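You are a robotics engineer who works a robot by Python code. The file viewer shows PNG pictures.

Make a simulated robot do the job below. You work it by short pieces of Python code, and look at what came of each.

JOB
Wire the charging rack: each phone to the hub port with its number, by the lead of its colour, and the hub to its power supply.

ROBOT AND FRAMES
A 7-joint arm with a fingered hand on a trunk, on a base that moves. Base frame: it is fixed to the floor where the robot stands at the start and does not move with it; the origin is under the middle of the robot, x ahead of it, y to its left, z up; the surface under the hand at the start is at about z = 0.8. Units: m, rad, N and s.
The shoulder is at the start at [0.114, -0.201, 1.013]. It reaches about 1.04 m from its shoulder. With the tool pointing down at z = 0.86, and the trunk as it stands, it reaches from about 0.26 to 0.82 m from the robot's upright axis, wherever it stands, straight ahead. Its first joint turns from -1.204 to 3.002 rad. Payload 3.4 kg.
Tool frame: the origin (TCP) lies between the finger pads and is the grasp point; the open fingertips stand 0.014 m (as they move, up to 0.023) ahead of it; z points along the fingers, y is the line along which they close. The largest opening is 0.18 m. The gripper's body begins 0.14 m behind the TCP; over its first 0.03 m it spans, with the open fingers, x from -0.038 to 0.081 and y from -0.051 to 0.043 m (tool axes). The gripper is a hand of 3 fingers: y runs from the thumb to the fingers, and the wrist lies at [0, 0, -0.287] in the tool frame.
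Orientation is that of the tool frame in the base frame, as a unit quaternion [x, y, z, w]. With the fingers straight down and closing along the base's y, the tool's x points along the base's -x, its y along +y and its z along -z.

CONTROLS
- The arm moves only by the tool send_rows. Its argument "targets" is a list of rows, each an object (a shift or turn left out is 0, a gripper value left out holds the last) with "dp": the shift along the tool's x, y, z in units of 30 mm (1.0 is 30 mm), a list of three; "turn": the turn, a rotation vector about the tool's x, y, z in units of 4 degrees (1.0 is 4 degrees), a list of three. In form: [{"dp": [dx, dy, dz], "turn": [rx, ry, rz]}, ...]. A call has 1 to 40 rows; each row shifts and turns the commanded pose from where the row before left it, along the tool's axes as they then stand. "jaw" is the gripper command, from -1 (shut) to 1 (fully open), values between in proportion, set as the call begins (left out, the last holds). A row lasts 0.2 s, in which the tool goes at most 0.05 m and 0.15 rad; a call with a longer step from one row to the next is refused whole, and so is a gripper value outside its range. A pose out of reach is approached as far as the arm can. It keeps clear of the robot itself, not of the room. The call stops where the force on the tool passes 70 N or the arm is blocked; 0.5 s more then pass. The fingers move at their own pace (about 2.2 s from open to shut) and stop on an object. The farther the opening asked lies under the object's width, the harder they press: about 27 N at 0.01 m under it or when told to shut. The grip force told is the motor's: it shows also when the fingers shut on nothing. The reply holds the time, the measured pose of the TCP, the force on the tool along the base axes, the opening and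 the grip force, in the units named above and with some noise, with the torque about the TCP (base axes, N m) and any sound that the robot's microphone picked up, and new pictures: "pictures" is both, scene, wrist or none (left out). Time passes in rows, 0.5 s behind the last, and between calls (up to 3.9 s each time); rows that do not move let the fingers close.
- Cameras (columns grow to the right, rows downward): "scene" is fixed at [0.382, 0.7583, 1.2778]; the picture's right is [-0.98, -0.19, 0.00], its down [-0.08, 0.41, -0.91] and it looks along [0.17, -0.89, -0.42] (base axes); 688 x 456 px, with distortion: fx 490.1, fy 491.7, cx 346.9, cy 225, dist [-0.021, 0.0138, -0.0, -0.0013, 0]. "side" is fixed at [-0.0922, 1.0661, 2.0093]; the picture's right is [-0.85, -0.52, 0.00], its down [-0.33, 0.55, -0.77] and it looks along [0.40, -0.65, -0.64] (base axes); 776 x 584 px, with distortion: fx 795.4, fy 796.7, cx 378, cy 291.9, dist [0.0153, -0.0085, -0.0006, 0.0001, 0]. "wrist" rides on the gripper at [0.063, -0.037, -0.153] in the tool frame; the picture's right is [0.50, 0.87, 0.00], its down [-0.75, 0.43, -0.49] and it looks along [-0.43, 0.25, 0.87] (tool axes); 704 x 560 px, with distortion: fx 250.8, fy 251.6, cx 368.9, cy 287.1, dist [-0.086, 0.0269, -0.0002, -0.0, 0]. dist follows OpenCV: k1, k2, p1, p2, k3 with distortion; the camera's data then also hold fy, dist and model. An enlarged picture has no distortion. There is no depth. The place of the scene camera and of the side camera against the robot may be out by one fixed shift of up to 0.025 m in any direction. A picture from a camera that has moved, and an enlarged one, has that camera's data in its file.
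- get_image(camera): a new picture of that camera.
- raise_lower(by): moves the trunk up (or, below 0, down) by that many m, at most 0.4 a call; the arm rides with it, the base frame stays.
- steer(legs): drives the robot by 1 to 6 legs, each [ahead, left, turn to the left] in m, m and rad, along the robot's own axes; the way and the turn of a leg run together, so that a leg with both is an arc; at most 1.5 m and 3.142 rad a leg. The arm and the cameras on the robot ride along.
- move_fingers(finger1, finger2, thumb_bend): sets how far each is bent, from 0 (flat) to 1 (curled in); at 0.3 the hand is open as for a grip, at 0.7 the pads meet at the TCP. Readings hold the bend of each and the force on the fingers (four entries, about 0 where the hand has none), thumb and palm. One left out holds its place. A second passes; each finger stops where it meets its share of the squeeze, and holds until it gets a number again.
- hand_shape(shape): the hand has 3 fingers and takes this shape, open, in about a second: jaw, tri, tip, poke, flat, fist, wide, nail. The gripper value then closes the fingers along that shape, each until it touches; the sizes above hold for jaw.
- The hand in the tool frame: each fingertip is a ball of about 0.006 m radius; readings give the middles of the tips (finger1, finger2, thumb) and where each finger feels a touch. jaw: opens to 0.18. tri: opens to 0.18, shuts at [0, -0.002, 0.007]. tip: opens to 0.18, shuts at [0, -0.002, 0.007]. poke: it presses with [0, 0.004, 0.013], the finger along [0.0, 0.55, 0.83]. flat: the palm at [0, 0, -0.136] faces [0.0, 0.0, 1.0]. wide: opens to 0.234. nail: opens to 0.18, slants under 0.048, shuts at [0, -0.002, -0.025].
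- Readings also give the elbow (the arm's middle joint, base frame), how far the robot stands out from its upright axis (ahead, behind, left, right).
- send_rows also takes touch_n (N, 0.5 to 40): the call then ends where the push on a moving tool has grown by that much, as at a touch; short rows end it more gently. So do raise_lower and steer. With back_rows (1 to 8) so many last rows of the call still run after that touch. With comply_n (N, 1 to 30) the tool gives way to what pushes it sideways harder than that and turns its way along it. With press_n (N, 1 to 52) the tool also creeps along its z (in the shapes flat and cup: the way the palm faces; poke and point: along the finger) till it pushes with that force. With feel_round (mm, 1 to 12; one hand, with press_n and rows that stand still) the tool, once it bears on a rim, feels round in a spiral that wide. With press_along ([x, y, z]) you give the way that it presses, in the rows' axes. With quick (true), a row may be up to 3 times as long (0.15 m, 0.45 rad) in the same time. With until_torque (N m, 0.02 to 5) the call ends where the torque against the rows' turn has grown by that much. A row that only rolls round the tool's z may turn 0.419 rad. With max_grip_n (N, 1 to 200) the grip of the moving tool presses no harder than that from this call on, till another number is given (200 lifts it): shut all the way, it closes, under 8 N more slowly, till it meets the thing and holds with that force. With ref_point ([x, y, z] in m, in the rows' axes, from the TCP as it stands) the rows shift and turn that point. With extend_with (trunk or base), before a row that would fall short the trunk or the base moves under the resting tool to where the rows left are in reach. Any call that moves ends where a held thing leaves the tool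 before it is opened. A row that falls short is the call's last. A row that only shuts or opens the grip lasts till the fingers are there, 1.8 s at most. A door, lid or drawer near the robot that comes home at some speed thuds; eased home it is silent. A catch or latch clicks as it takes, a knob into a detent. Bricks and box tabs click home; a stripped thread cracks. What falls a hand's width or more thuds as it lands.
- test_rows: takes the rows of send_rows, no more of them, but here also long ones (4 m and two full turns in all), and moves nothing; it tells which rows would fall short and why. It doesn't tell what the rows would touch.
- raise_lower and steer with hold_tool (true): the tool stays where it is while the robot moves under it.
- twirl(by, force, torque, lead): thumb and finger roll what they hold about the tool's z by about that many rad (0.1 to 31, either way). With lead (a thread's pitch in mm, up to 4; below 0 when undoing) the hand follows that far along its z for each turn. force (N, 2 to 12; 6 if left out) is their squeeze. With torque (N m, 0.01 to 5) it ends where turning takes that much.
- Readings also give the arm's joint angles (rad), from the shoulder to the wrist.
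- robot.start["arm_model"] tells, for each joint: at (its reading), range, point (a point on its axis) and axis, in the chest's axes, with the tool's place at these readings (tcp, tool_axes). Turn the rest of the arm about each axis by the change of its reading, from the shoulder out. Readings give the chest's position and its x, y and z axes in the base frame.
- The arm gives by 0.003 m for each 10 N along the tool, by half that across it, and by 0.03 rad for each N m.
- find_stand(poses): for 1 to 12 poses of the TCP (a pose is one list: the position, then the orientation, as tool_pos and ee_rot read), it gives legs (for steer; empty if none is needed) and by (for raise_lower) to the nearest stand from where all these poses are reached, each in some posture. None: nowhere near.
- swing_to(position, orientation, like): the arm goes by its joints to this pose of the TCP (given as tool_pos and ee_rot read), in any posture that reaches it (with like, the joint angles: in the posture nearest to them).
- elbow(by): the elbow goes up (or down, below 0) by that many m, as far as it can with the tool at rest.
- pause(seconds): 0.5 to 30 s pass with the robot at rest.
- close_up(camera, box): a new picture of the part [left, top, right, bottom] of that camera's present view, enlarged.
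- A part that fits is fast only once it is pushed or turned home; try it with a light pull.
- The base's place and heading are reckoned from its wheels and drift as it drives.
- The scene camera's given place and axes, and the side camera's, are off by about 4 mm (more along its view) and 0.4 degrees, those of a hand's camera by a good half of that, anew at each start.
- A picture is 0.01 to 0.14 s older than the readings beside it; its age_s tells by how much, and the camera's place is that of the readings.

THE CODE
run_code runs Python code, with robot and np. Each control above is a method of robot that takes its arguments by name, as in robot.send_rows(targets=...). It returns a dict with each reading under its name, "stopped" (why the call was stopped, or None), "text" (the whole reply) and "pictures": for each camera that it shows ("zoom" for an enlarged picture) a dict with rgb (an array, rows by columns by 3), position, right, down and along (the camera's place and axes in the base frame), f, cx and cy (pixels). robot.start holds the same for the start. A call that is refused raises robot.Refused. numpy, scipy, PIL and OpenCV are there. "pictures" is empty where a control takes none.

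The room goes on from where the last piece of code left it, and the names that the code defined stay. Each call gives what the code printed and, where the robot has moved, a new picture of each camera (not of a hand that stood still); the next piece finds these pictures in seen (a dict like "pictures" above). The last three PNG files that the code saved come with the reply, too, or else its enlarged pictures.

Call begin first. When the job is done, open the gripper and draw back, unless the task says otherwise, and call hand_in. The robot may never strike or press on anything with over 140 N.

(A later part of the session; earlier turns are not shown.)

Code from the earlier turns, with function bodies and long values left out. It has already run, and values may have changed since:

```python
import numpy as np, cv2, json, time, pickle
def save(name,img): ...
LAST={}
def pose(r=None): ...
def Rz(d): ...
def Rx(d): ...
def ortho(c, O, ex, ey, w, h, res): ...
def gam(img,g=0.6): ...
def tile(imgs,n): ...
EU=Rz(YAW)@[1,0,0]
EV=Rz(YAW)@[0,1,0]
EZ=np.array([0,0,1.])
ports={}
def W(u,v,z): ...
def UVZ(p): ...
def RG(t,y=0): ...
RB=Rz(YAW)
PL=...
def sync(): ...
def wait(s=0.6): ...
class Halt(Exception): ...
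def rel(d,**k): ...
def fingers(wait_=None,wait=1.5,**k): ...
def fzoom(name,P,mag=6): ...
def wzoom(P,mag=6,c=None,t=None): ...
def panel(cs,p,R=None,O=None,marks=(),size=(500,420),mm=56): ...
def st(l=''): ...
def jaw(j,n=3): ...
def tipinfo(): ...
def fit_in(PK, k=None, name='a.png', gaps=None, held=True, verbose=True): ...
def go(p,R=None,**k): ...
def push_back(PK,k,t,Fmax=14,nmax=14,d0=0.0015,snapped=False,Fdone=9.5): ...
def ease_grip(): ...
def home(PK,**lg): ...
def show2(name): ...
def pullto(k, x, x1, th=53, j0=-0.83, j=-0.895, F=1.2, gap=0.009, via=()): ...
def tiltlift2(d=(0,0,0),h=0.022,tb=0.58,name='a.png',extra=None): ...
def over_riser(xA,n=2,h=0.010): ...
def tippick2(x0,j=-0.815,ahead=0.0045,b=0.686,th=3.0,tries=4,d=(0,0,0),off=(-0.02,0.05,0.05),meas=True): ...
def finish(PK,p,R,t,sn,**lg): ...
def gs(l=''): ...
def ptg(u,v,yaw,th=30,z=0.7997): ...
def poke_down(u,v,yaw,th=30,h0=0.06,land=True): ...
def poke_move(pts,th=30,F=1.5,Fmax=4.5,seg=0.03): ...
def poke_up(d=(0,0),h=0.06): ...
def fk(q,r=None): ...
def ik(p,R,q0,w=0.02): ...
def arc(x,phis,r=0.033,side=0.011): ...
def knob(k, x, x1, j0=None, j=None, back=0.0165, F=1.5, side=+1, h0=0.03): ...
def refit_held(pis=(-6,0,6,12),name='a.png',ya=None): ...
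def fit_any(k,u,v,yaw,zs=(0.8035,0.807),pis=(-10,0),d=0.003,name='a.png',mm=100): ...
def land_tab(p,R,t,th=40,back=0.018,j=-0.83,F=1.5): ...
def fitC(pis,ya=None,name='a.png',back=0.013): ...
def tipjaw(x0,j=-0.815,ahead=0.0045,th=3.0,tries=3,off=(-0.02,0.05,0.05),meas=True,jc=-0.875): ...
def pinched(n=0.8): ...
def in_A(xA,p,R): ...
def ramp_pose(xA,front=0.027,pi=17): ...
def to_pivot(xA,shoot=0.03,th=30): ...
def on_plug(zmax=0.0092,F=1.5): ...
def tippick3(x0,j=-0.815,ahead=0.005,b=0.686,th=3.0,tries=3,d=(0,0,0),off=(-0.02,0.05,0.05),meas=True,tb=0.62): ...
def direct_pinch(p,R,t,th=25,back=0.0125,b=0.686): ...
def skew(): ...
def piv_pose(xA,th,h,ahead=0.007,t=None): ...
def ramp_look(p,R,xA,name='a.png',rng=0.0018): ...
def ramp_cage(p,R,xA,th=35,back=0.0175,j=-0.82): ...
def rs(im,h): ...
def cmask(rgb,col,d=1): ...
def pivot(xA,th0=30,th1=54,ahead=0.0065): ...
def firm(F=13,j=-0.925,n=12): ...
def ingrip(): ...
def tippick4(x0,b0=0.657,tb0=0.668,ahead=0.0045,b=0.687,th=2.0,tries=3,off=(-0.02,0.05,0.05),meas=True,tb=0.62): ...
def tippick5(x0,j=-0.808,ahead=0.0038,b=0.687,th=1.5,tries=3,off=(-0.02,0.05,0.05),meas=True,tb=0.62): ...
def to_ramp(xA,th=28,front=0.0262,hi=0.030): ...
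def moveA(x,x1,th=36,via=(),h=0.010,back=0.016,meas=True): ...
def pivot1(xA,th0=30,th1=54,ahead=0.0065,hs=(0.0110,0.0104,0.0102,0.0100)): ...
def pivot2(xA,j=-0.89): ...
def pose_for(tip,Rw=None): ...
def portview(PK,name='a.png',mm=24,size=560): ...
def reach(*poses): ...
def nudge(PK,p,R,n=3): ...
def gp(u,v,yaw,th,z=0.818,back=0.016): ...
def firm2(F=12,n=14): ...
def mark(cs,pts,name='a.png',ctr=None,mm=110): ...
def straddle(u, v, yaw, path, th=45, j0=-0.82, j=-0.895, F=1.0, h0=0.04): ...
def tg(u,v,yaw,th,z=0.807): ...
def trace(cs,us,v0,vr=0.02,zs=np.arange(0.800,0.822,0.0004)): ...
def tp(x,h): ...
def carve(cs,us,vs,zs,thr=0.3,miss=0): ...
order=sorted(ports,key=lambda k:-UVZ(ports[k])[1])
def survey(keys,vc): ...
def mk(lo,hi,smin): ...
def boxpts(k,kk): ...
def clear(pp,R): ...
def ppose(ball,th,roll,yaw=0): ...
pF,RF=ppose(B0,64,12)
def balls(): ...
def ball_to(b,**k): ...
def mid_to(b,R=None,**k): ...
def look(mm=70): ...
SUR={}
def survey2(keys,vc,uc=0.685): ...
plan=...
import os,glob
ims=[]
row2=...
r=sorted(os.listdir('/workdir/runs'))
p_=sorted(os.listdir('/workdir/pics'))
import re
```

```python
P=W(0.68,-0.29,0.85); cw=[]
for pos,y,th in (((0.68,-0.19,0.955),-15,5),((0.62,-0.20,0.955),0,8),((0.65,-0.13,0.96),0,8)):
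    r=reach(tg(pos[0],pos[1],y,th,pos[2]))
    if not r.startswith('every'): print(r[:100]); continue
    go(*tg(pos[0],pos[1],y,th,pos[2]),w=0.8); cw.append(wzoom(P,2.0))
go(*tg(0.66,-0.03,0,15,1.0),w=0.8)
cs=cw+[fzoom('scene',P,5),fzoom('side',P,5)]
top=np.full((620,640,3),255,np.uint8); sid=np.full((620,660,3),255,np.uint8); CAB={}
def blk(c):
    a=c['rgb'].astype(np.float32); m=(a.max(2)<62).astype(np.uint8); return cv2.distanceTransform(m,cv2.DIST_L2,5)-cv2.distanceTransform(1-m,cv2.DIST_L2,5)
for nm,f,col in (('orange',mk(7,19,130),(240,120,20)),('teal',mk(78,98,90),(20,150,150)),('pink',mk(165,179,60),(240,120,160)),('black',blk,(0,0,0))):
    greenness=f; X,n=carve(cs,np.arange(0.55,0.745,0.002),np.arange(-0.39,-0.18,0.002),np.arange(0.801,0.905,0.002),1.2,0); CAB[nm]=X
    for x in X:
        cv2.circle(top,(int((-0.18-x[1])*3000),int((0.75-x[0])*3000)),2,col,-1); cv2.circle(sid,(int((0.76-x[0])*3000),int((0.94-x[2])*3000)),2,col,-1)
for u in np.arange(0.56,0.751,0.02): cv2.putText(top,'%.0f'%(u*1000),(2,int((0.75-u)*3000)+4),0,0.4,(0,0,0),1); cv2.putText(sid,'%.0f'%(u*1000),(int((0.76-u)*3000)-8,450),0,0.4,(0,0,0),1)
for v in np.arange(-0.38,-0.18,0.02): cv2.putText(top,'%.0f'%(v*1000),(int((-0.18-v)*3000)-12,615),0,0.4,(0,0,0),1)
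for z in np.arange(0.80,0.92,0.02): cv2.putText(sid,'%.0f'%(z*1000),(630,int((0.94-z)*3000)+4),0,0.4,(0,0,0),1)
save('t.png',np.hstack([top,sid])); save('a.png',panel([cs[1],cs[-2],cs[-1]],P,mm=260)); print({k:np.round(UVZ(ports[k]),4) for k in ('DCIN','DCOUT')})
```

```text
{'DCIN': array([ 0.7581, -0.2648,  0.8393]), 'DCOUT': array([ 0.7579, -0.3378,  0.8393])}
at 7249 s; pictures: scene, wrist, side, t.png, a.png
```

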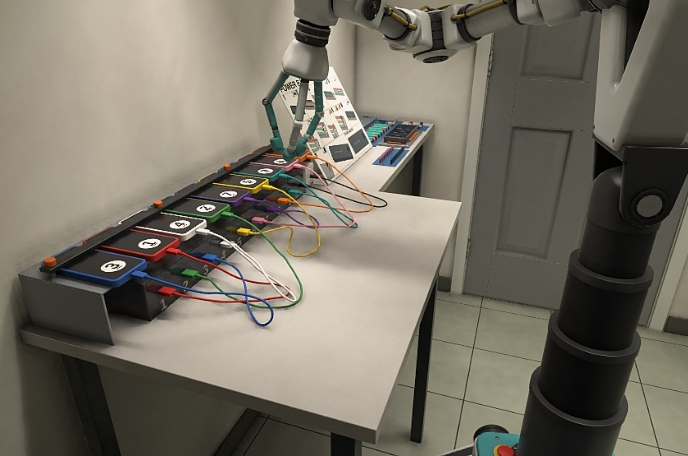

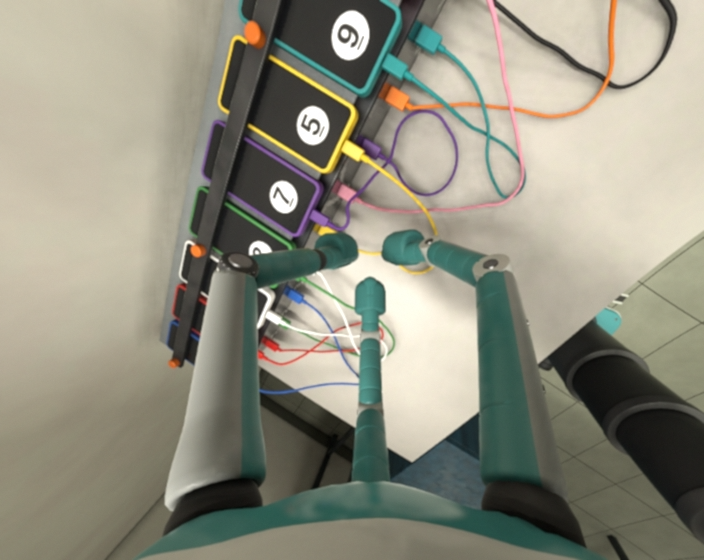

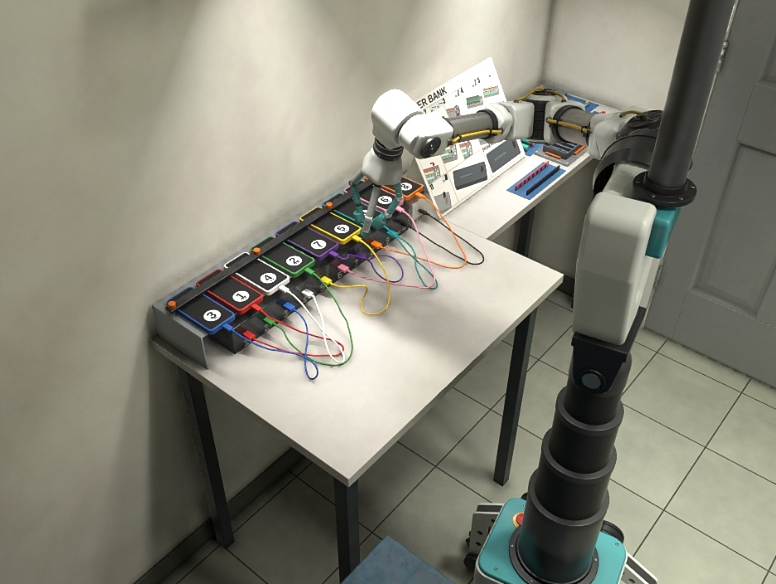

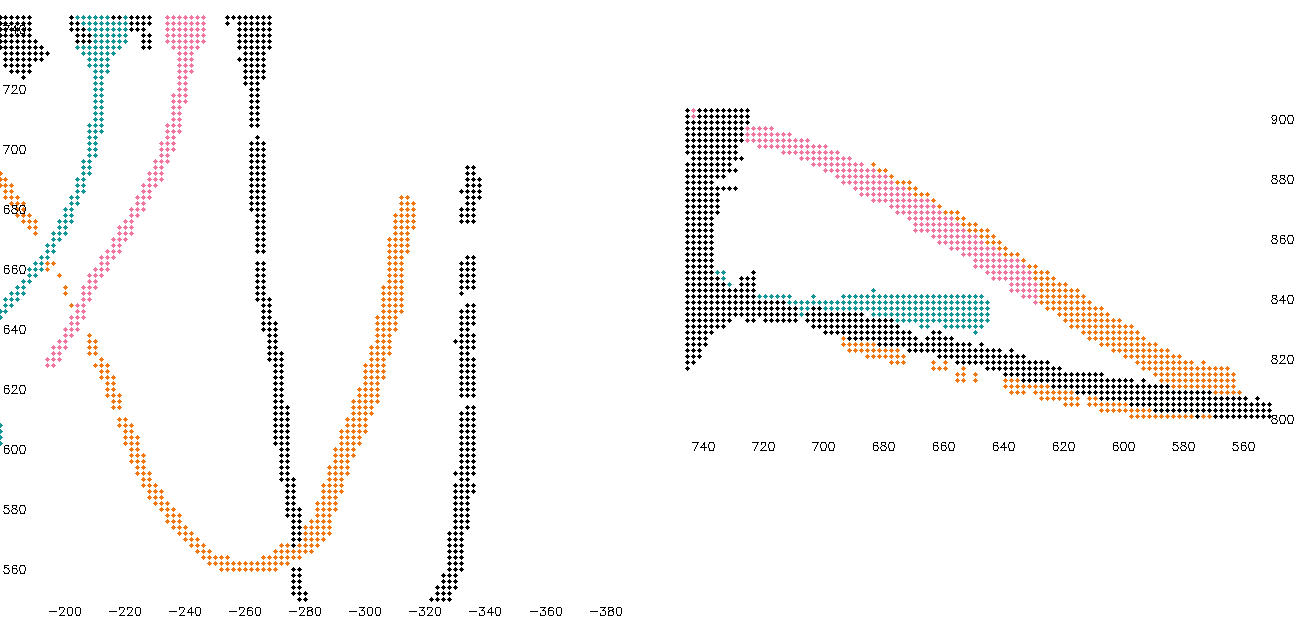

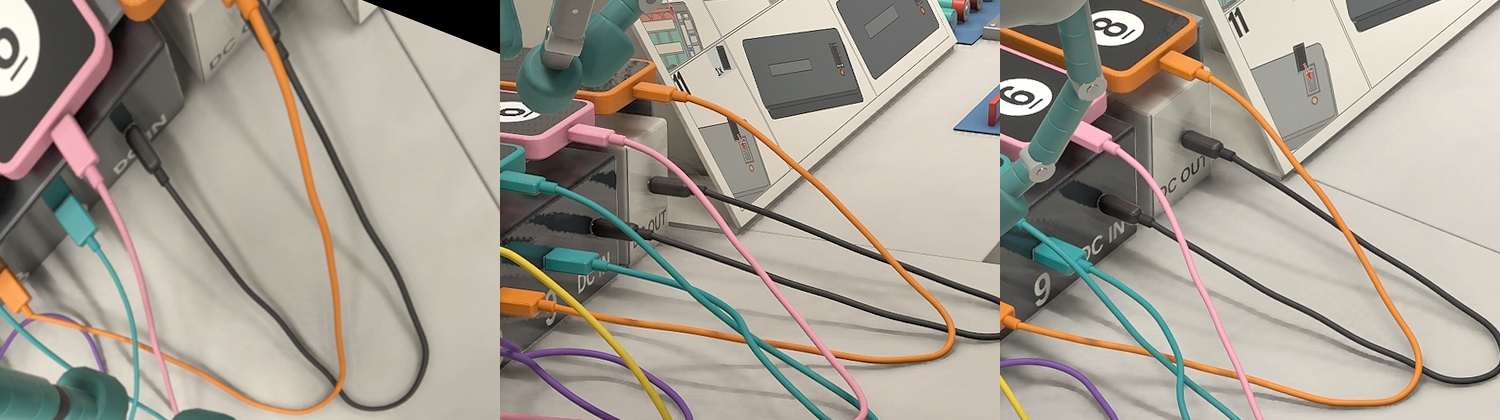

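```python
jaw(-0.86,5); T=np.array(LAST['fingertips']); print(np.round(T*1000,1))
OB={k:boxpts(k,'A' if k[0]=='H' else 'C') for k in ('pink','orange','H9')}
OB['face']=np.array([W(0.758,v,z) for v in np.arange(-0.37,-0.2,0.004) for z in np.arange(0.80,0.903,0.004)])
for nm in ('pink','orange','teal'): OB['c_'+nm]=np.array([W(*x) for x in CAB[nm] if x[0]<0.729])
OB['c_orange']=np.vstack([OB['c_orange']]+[W(0.729,-0.323,0.897)+s*W(-0.045,0.009,-0.014) for s in np.linspace(0,1,12)])
def mpose(k,b,th,roll,yaw=0):
    R=RB@Rz(yaw)@Rx(roll)@RB.T@RG(th,0); return ports[k]+np.array(b)/1000@RB.T-R@np.array(LAST['fingertips'])[:2].mean(0),R
for th,roll in ((60,0),(60,8)):
    for b in ((-55,-2,60),(-55,-2,40),(-52,-2,20),(-45,0,5),(-29,0,0)):
        print(th,roll,b,clear(*mpose('DCIN',b,th,roll)))
print(reach(tg(0.68,-0.2,0,40,0.96),mpose('DCIN',(-55,-2,90),60,5),mpose('DCIN',(-52,-2,20),60,5),mpose('DCIN',(-27,0,0),60,5)))
save('a.png',row2)
```

```text
[[ 10.9   6.3   7. ]
 [-11.1   7.1   7.3]
 [ -0.6 -12.3   8.2]]
60 0 (-55, -2, 60) {'pink': (13, 6), 'orange': (31, 1), 'H9': (54, 6), 'face': (31, 11), 'c_pink': (-3, 6), 'c_orange': (13, 3), 'c_teal': (51, 6)}
60 0 (-55, -2, 40) {'pink': (10, 11), 'orange': (36, 1), 'H9': (40, 6), 'face': (26, 11), 'c_pink': (-2, 6), 'c_orange': (-1, 3), 'c_teal': (35, 6)}
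60 0 (-52, -2, 20) {'pink': (11, 11), 'orange': (41, 11), 'H9': (29, 6), 'face': (23, 11), 'c_pink': (0, 8), 'c_orange': (-7, 3), 'c_teal': (22, 6)}
60 0 (-45, 0, 5) {'pink': (13, 11), 'orange': (44, 11), 'H9': (21, 6), 'face': (16, 11), 'c_pink': (0, 8), 'c_orange': (-8, 3), 'c_teal': (14, 8)}
60 0 (-29, 0, 0) {'pink': (8, 13), 'orange': (44, 13), 'H9': (12, 6), 'face': (0, 11), 'c_pink': (-5, 9), 'c_orange': (-8, 3), 'c_teal': (8, 8)}
60 8 (-55, -2, 60) {'pink': (13, 6), 'orange': (32, 1), 'H9': (56, 6), 'face': (31, 11), 'c_pink': (-2, 6), 'c_orange': (9, 3), 'c_teal': (54, 6)}
60 8 (-55, -2, 40) {'pink': (13, 11), 'orange': (38, 1), 'H9': (41, 6), 'face': (26, 11), 'c_pink': (-4, 6), 'c_orange': (-3, 3), 'c_teal': (38, 6)}
60 8 (-52, -2, 20) {'pink': (15, 11), 'orange': (37, 11), 'H9': (29, 6), 'face': (23, 11), 'c_pink': (-1, 8), 'c_orange': (-8, 3), 'c_teal': (23, 6)}
60 8 (-45, 0, 5) {'pink': (16, 11), 'orange': (40, 11), 'H9': (21, 6), 'face': (16, 11), 'c_pink': (0, 8), 'c_orange': (-8, 3), 'c_teal': (14, 6)}
60 8 (-29, 0, 0) {'pink': (16, 13), 'orange': (37, 13), 'H9': (12, 6), 'face': (0, 11), 'c_pink': (-4, 8), 'c_orange': (-5, 4), 'c_teal': (10, 8)}
every row is in reach
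at 7251 s; pictures: scene, wrist, side, a.png
```

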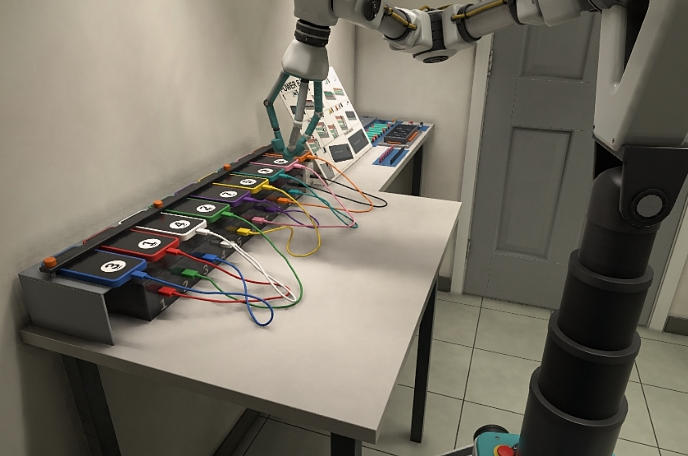

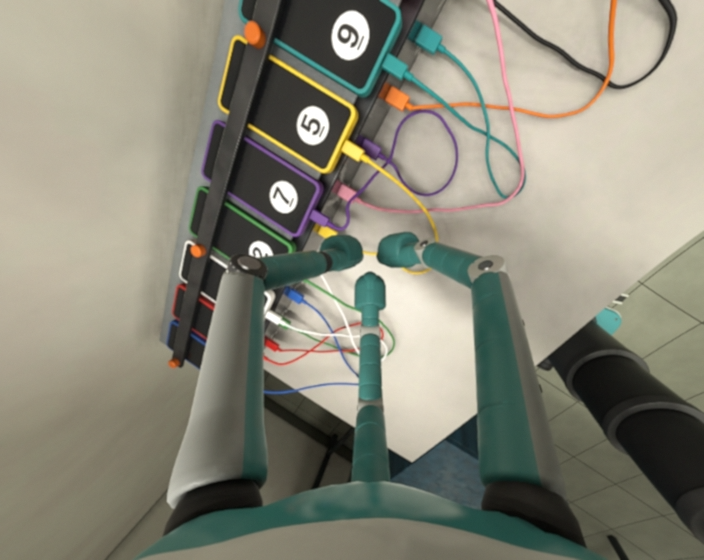

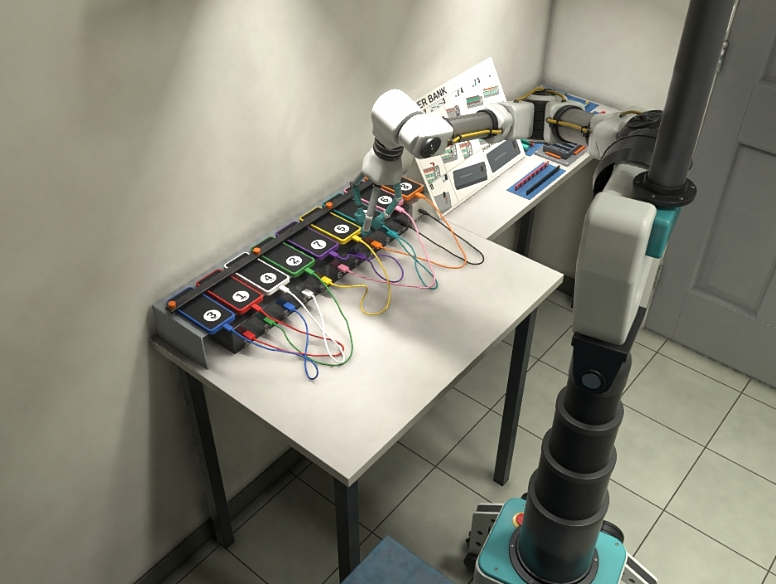

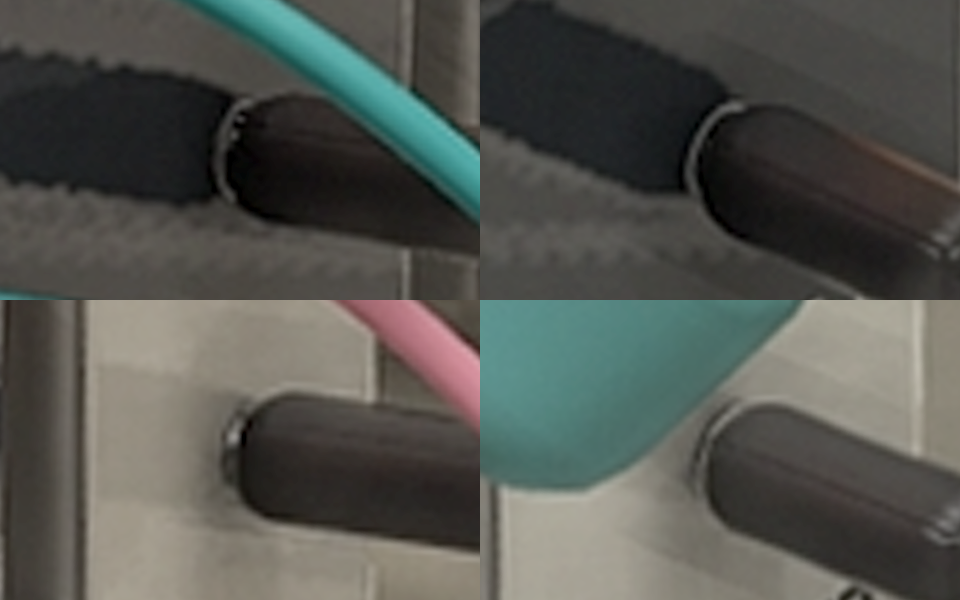

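```python
KD='DCIN'
def balls():
    p,R=pose(); return np.round(np.array([UVZ(p+R@np.array(t)-ports[KD]) for t in LAST['fingertips']])*1000,1)
def look(mm=70):
    P=ports[KD]-0.02*EU; pp,Rr=pose(); mk_=[pp+Rr@np.array(t) for t in LAST['fingertips']]
    return panel([wzoom(P),fzoom('scene',P),fzoom('side',P)],P,mm=mm,marks=mk_)
A=(60,5,-4)
try:
    go(*tg(0.68,-0.2,0,40,0.97),w=0); go(*mpose(KD,(-60,-3,95),*A),w=0)
    go(*mpose(KD,(-60,-3,25),*A),step=0.004,touch_n=3,w=0)
    go(*mpose(KD,(-42,0,6),*A),step=0.003,touch_n=3); st('behind'); print(balls())
    p,R,t,img=fit_in(KD,'D',held=False,gaps=np.arange(-0.4,4,0.6))
    save('a.png',np.vstack([img,look(110)]))
except Halt as e: print('HALT',e); save('a.png',look(140))
```

```text
behind p [ 711.7 -264.6  855.1] F [-0.1  0.3  0.5] b [0.67, 0.67, 0.68] ff [0.0, 0.0, 0.1] touch []
[[-44.2 -10.    5.9]
 [-42.7  11.9   7.1]
 [-33.1  -0.8  22.4]]
no sockets seen
  in DCIN front [-0.28 -0.62 -0.4 ] rpy [ 0.5 -0.8 -0.1] [0.26, 0.42, 0.32] t [0. 0. 0.]
at 7262 s; pictures: scene, wrist, side, a.png
```

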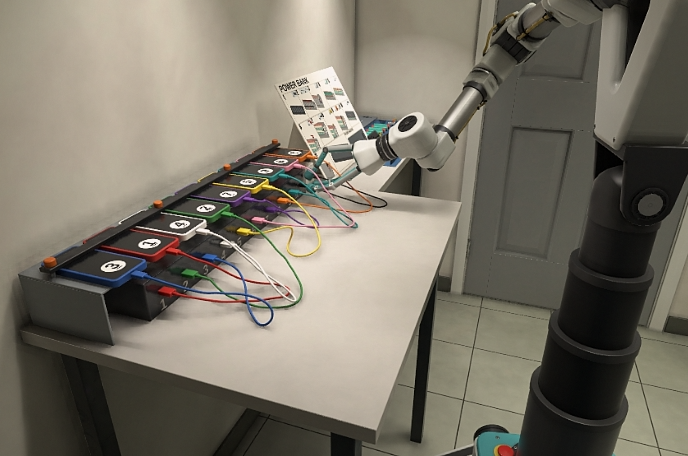

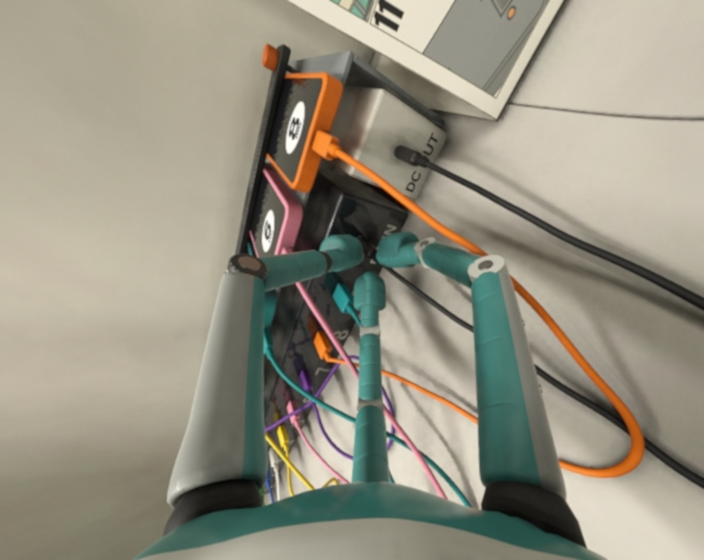

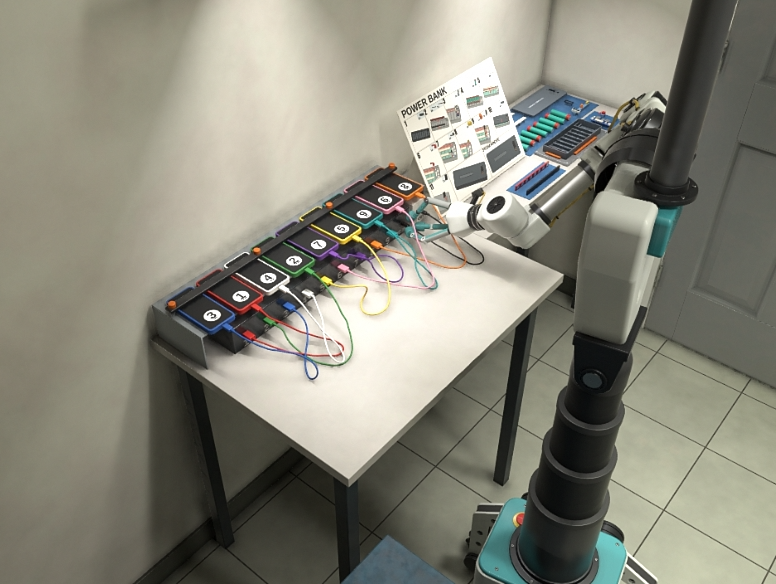

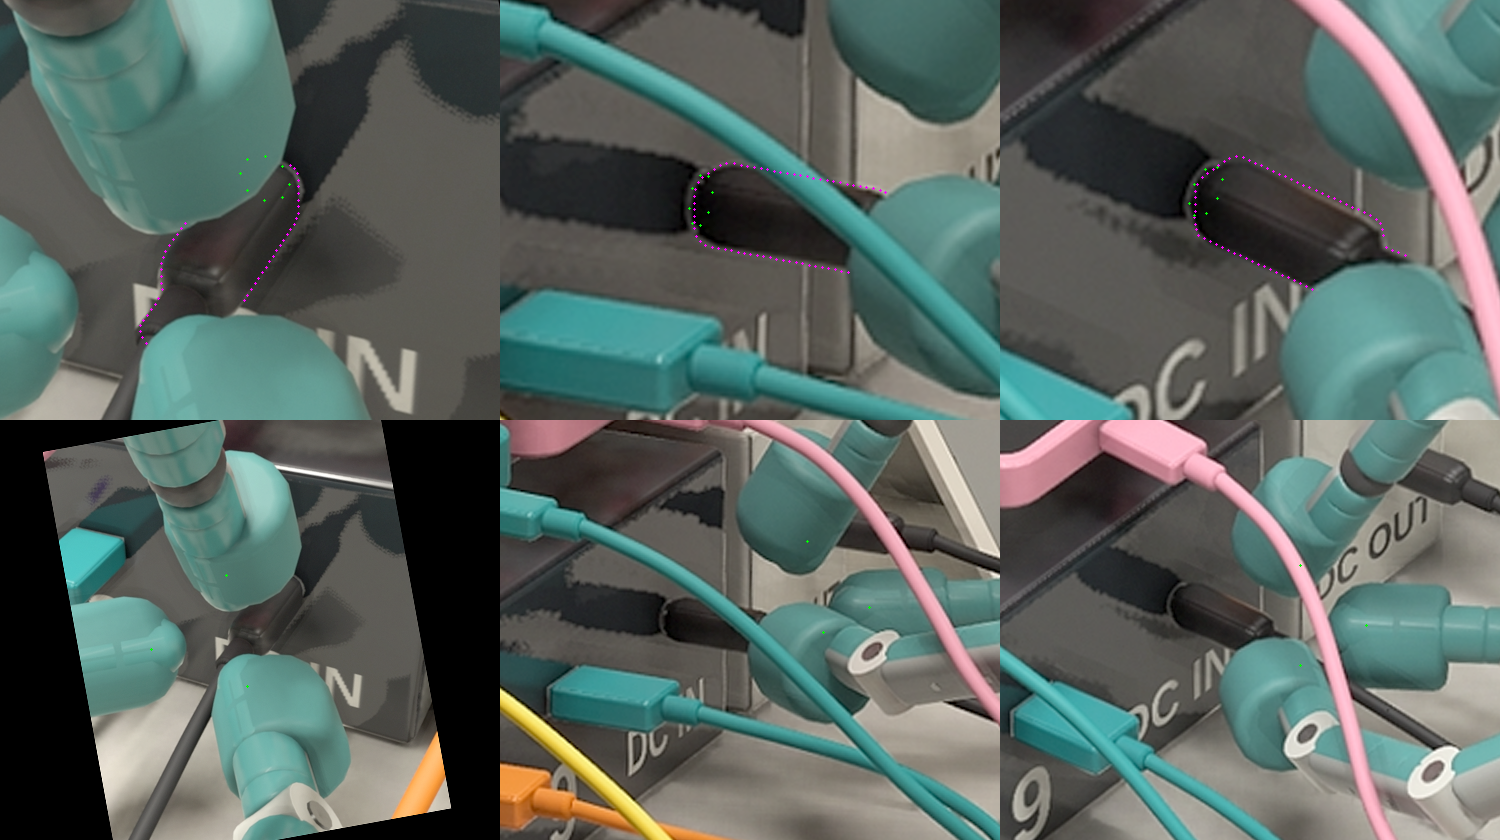

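```python
def seat(): return panel([fzoom('scene',ports[KD]),fzoom('side',ports[KD])],ports[KD]-0.004*EU,size=(480,280),mm=30)
b0=seat()
try:
    go(*mpose(KD,(-32,-0.5,-0.6),*A),step=0.002,touch_n=2.5)
    for i in range(4):
        m=balls()[:2].mean(0)
        if abs(m[1]+0.5)<0.8 and abs(m[2]+0.6)<0.8 and -33.5<m[0]<-30: break
        go(*mpose(KD,(-32+0.7*(i%2*2-1),-0.5,-0.6),*A),step=0.002)
    print(balls()); jaw(-0.91,3); wait(0.5); st('narrowed '+tipinfo())
    push_back(KD,'D',0.0005*EV+0.0005*EZ,Fmax=7.5,d0=0.0012,nmax=10)
    save('a.png',np.vstack([np.pad(np.vstack([b0,seat()]),((0,0),(0,540),(0,0))),look()]))
except Halt as e: print('HALT',e); save('a.png',look(110))
```

```text
[[-32.8 -11.2  -1.3]
 [-31.4  10.7  -0.2]
 [-21.8  -1.9  15.2]]
narrowed x [ 8.6 -9.2] h [39.8 39.9] p [ 723.  -265.8  847.9] F [-0.3 -0.3  0.6] b [0.68, 0.68, 0.68] ff [0.3, 0.2, 0.0] touch []
  push (u,v,z,F,x) [(-31.1, -0.3, -0.0, -1.4, 9.4), (-30.5, 0.1, -0.3, -1.6, 9.8), (-31.9, 1.0, 1.9, -2.4, 8.9), (-31.0, -0.5, 0.2, -3.5, 9.1), (-26.8, -0.9, 0.5, -2.3, 10.4), (-27.3, 0.4, 0.9, -2.6, 9.8), (-27.1, 0.6, 1.3, -1.8, 9.5), (-24.7, 0.1, 1.7, -3.6, 9.5), (-24.0, 0.9, -0.9, -3.2, 9.7), (-22.0, -0.6, -0.7, -4.4, 9.8)] 
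  end p [ 732.9 -265.8  846.6] F [-4.4 -0.4  0.5] b [0.68, 0.68, 0.68] ff [5.1, 4.1, 0.0] touch [[5.1, 6.2, 7.0], [-5.1, 4.7, 7.4], None]
at 7279 s; pictures: scene, wrist, side, a.png
```

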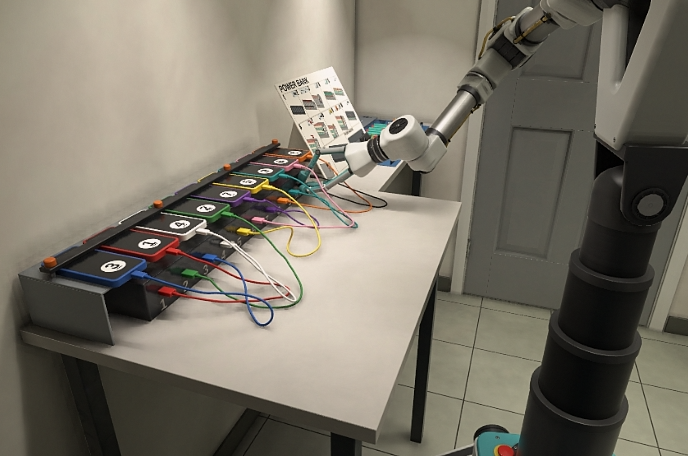

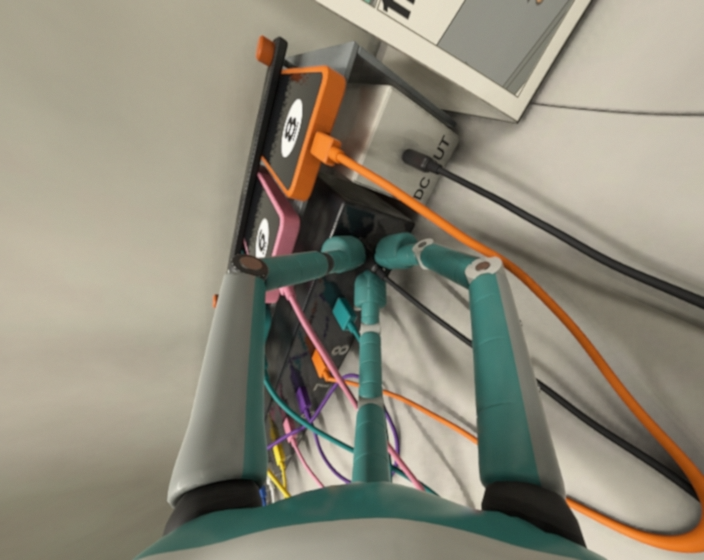

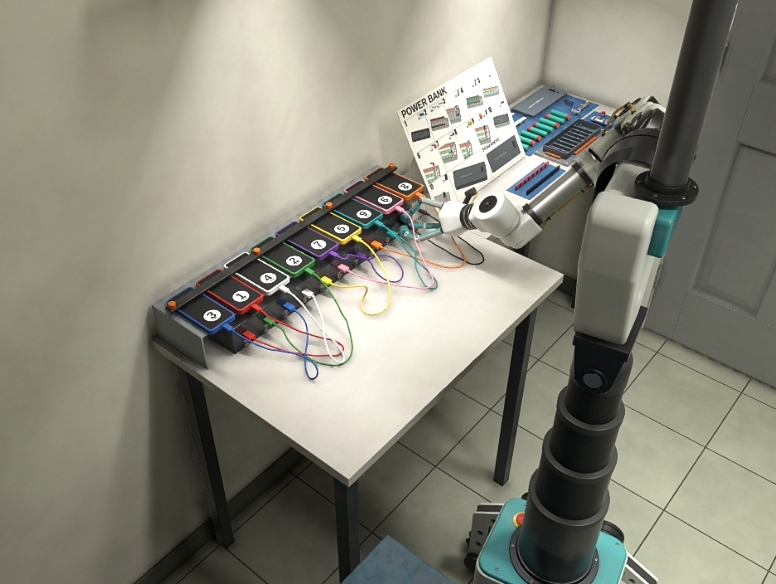

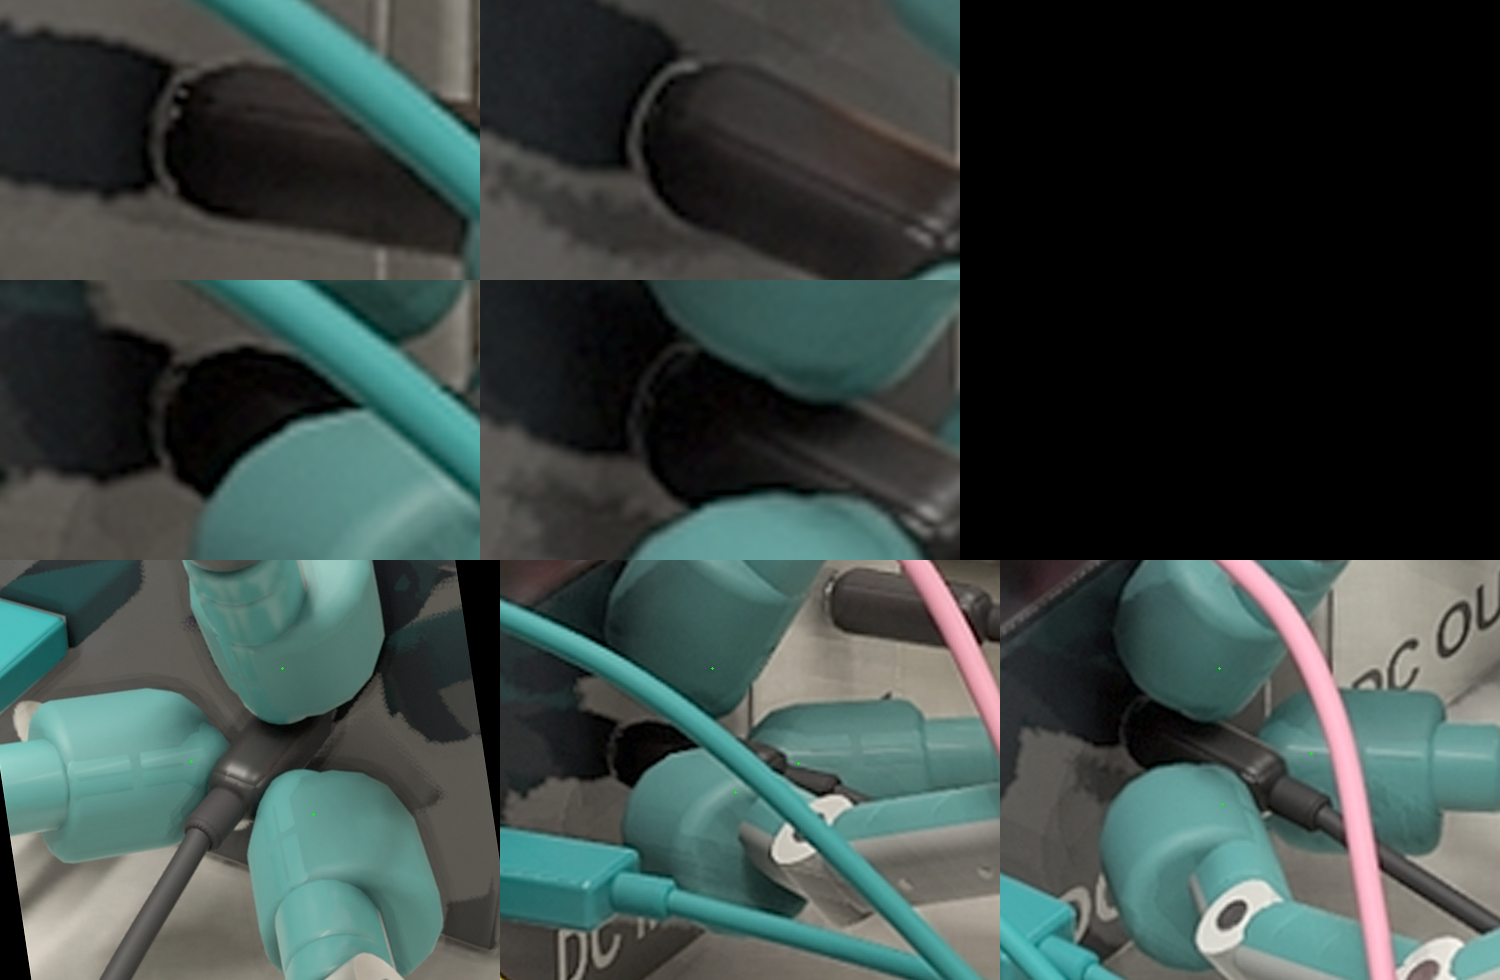

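```python
try:
    jaw(-0.935,3)
    for i in range(8):
        wait(1.0)
        if min(LAST['finger forces'][:2])>12: break
    st('squeezed'); sync()
    for i in range(7):
        rel(0.001*EU,lrn=False,w=0,soft=True); txt=LAST['text']; wait(0.5); txt+=LAST['text']; F=UVZ(LAST['mean force']); b=balls()
        print(np.round(b[:2].mean(0),1),np.round(F,1),LAST['finger forces'],'SNAP' if 'snap' in txt else '')
        if F[0]<-9.5 or LAST['finger forces'][4]>2 or b[:2,0].mean()>-19.5: break
    b2=seat(); save('a.png',np.vstack([b0,b2]))
except Halt as e: print('HALT',e); save('a.png',look(110))
```

```text
squeezed p [ 734.3 -264.3  847.7] F [-2.6 -0.2  0.3] b [0.69, 0.69, 0.69] ff [6.2, 6.3, 4.0] touch [[5.5, 4.5, 7.2], [-3.9, 4.0, 7.3], [-0.4, -2.3, 5.9]]
[-19.6   0.    1.2] [-2.6  0.2 -0.1] [6.1, 6.3, 0.0, 0.0, 3.9, 0.1]
at 7289 s; pictures: scene, wrist, side, a.png
```

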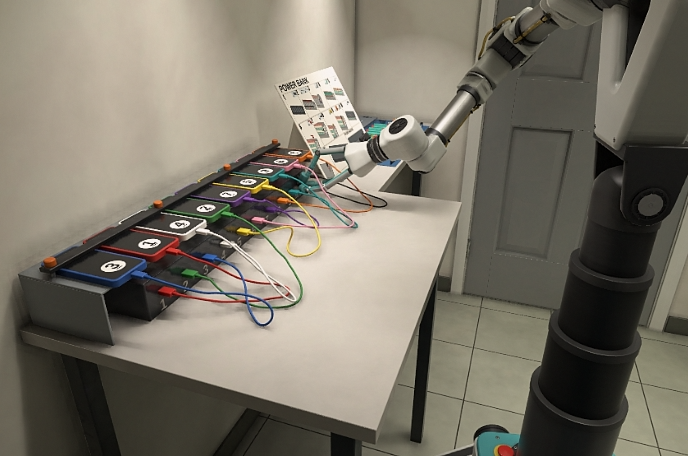

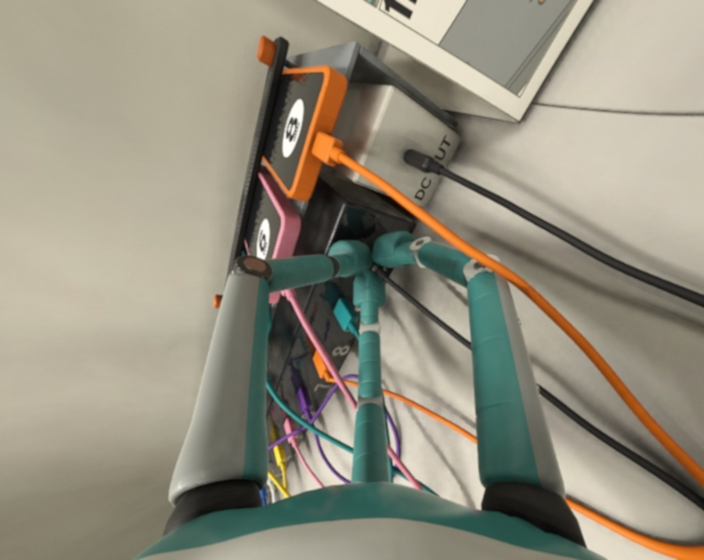

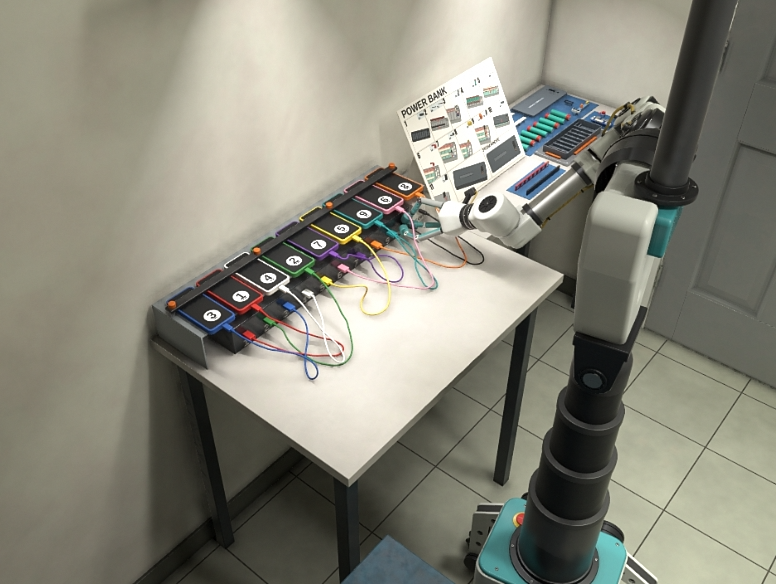

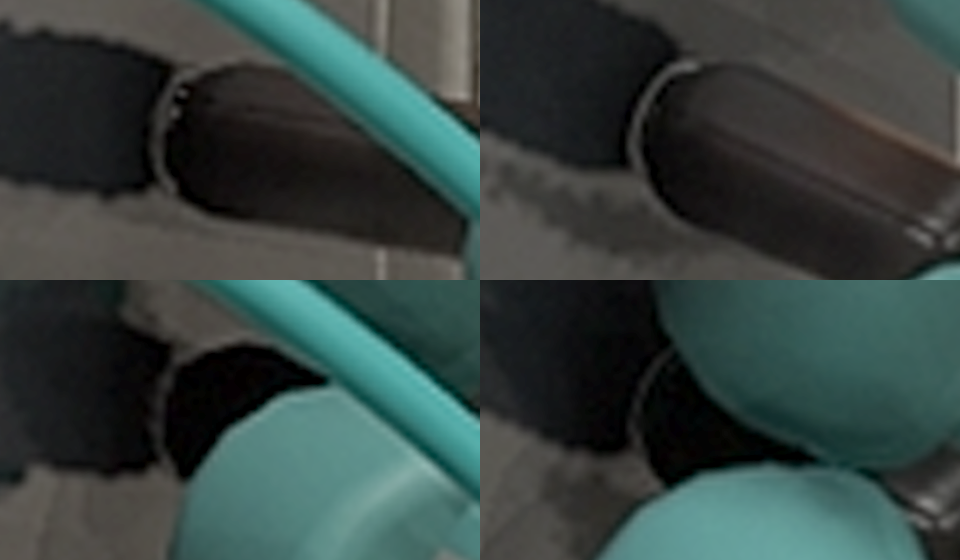

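```python
try:
    for i in range(7):
        rel(0.001*EU,lrn=False,w=0,soft=True); txt=LAST['text']; wait(0.5); txt+=LAST['text']; F=UVZ(LAST['mean force']); b=balls()
        print(np.round(b[:2].mean(0),1),b[2][0],np.round(F,1),LAST['finger forces'],LAST['touch'][2] if LAST.get('touch') else None,'SNAP' if 'snap' in txt else '')
        if F[0]<-9.5 or LAST['finger forces'][4]>9 or b[:2,0].mean()>-16.5: break
    b2=seat(); save('a.png',np.vstack([np.pad(np.vstack([b0,b2]),((0,0),(0,540),(0,0))),look()]))
except Halt as e: print('HALT',e); save('a.png',look(110))
```

```text
[-20.8   0.1   0. ] -18.4 [-3.5 -0.   0.2] [6.1, 6.5, 0.1, 0.0, 4.1, 0.0] [0.0009, -0.0005, 0.0067] 
[-18.3   1.1   1.6] -16.3 [-4.5 -0.2  0.6] [6.6, 6.6, 0.0, 0.1, 4.0, 0.0] [-0.0004, -0.0011, 0.007] 
[-17.9   1.    1.6] -15.9 [-5.5 -0.7  1.5] [6.8, 6.7, 0.0, 0.0, 4.5, 0.0] [0.0002, -0.0012, 0.0065] 
[-18.5  -1.    2.2] -16.6 [-7.  -0.6  3.2] [8.4, 8.3, 0.1, 0.0, 7.2, 0.1] [0.0004, 0.0004, 0.0054] 
[-17.6  -0.6   1.6] -15.6 [-7.9 -0.8  2.8] [5.6, 5.1, 0.0, 0.0, 4.5, 0.0] [0.0004, 0.0, 0.0068] 
[-13.   -1.4   1. ] -7.3 [-2.1  0.3  1.4] [2.4, 2.1, 0.0, 0.1, 0.3, 0.1] None
at 7296 s; pictures: scene, wrist, side, a.png
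```

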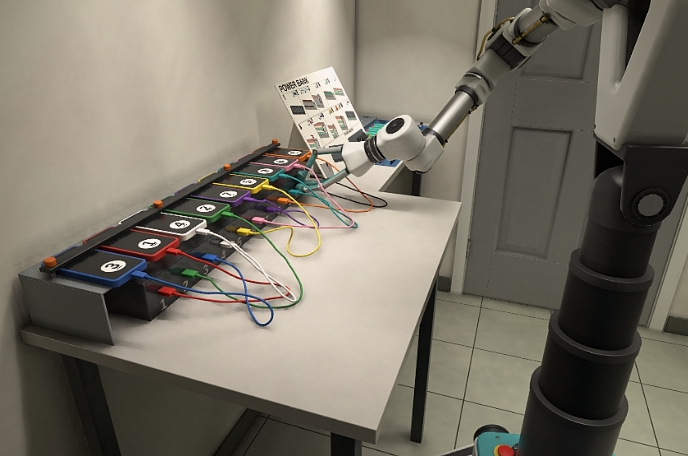

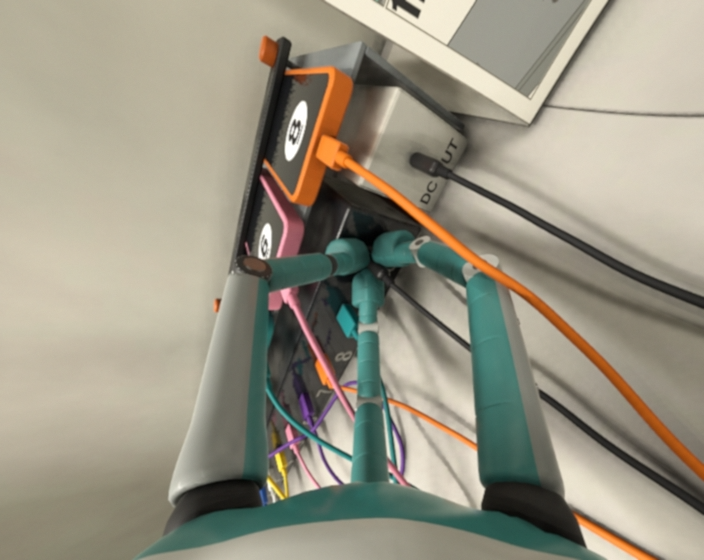

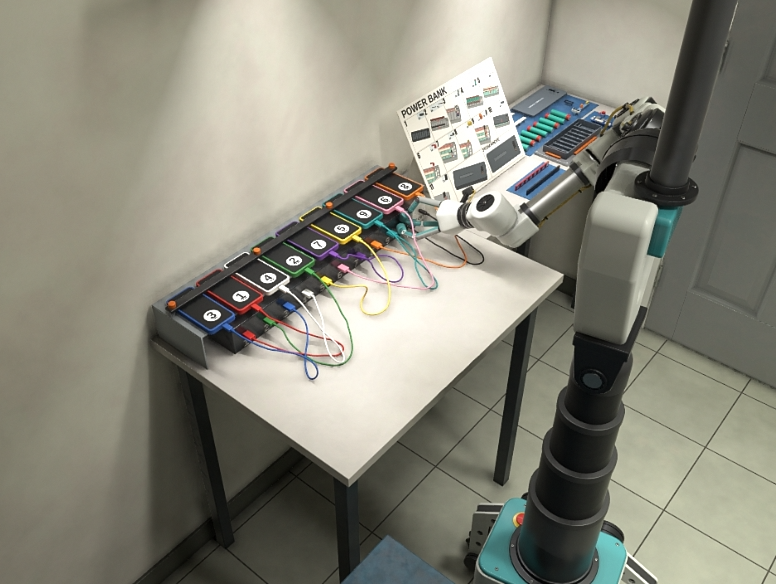

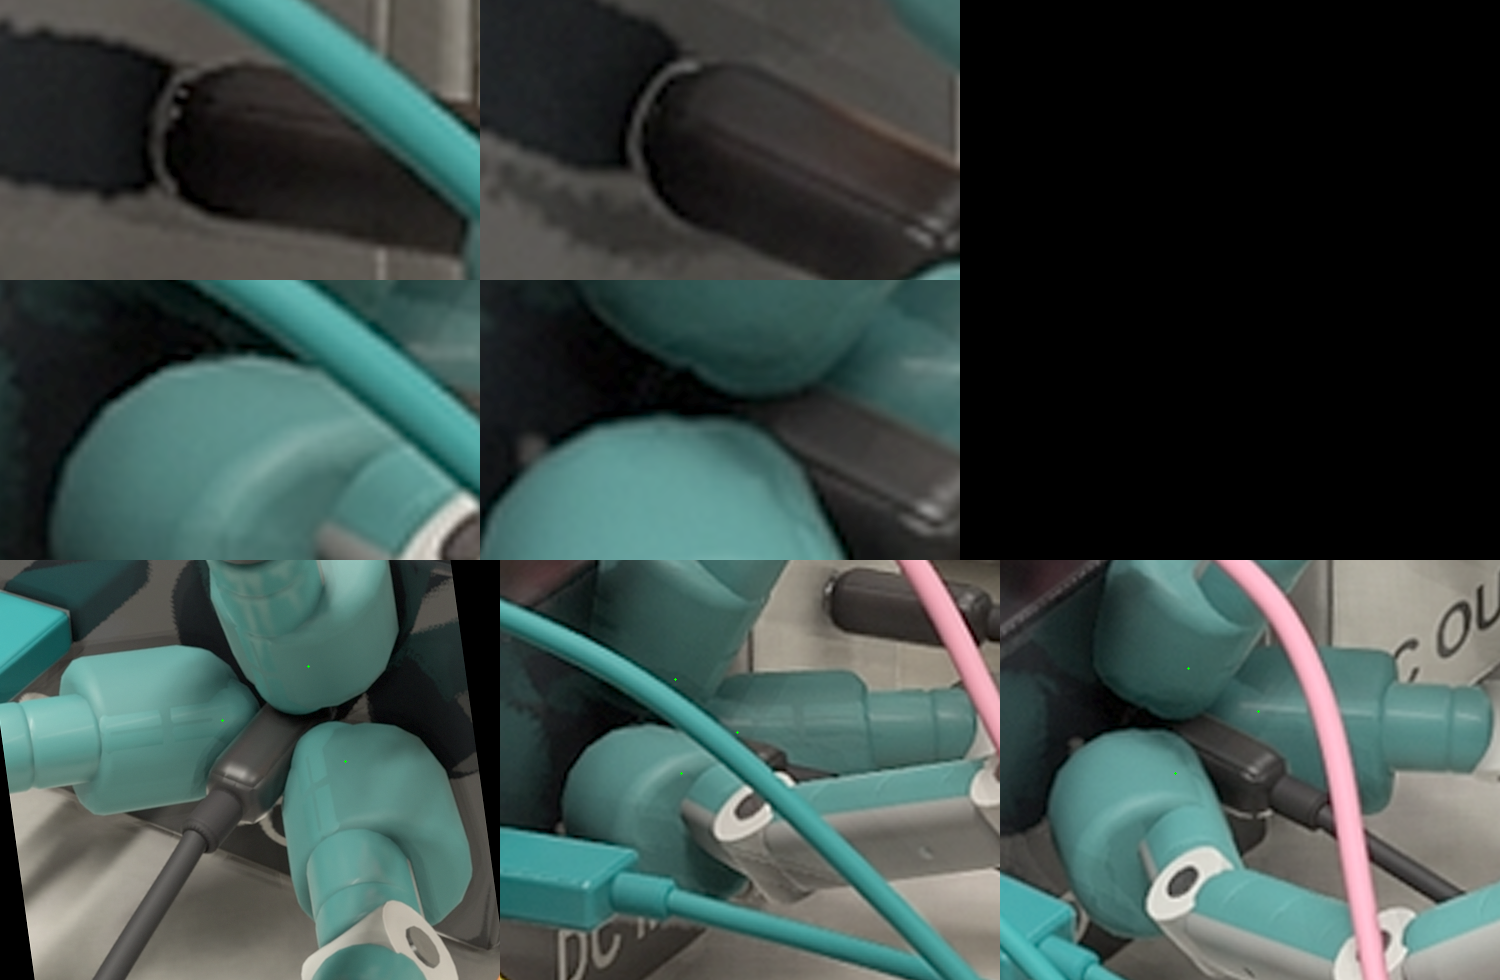

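```python
try:
    sync(); fingers(finger1=0.665,finger2=0.665,wait=0.5); st('opened'); sync()
    rel(W(-0.008,0,0.003),step=0.002,lrn=False,soft=True); st('back1')
    rel(W(-0.025,0,0.004),step=0.003,lrn=False,soft=True); jaw(-0.86,3)
    go(*mpose(KD,(-60,2,25),*A),step=0.003,touch_n=3); st('back2')
    b2=seat(); P=W(0.67,-0.27,0.87)
    save('a.png',np.vstack([np.pad(np.vstack([b0,b2]),((0,0),(0,540),(0,0))),panel([wzoom(P,2),fzoom('scene',P),fzoom('side',P)],P,mm=200)]))
except Halt as e: print('HALT',e); save('a.png',look(110))
```

```text
opened p [ 740.5 -266.   846.9] F [-0.2 -0.1  1.6] b [0.66, 0.66, 0.69] ff [0.0, 0.0, 1.7] touch [None, None, [-0.7, -2.8, 9.6]]
back1 p [ 732.6 -266.3  850.3] F [-0.1  0.   0. ] b [0.66, 0.66, 0.69] ff [0.1, 0.0, 0.0] touch []
back2 p [ 697.  -263.7  873.6] F [-0.  -0.3 -0.2] b [0.67, 0.67, 0.68] ff [0.1, 0.0, 0.0] touch []
at 7306 s; pictures: scene, wrist, side, a.png
```

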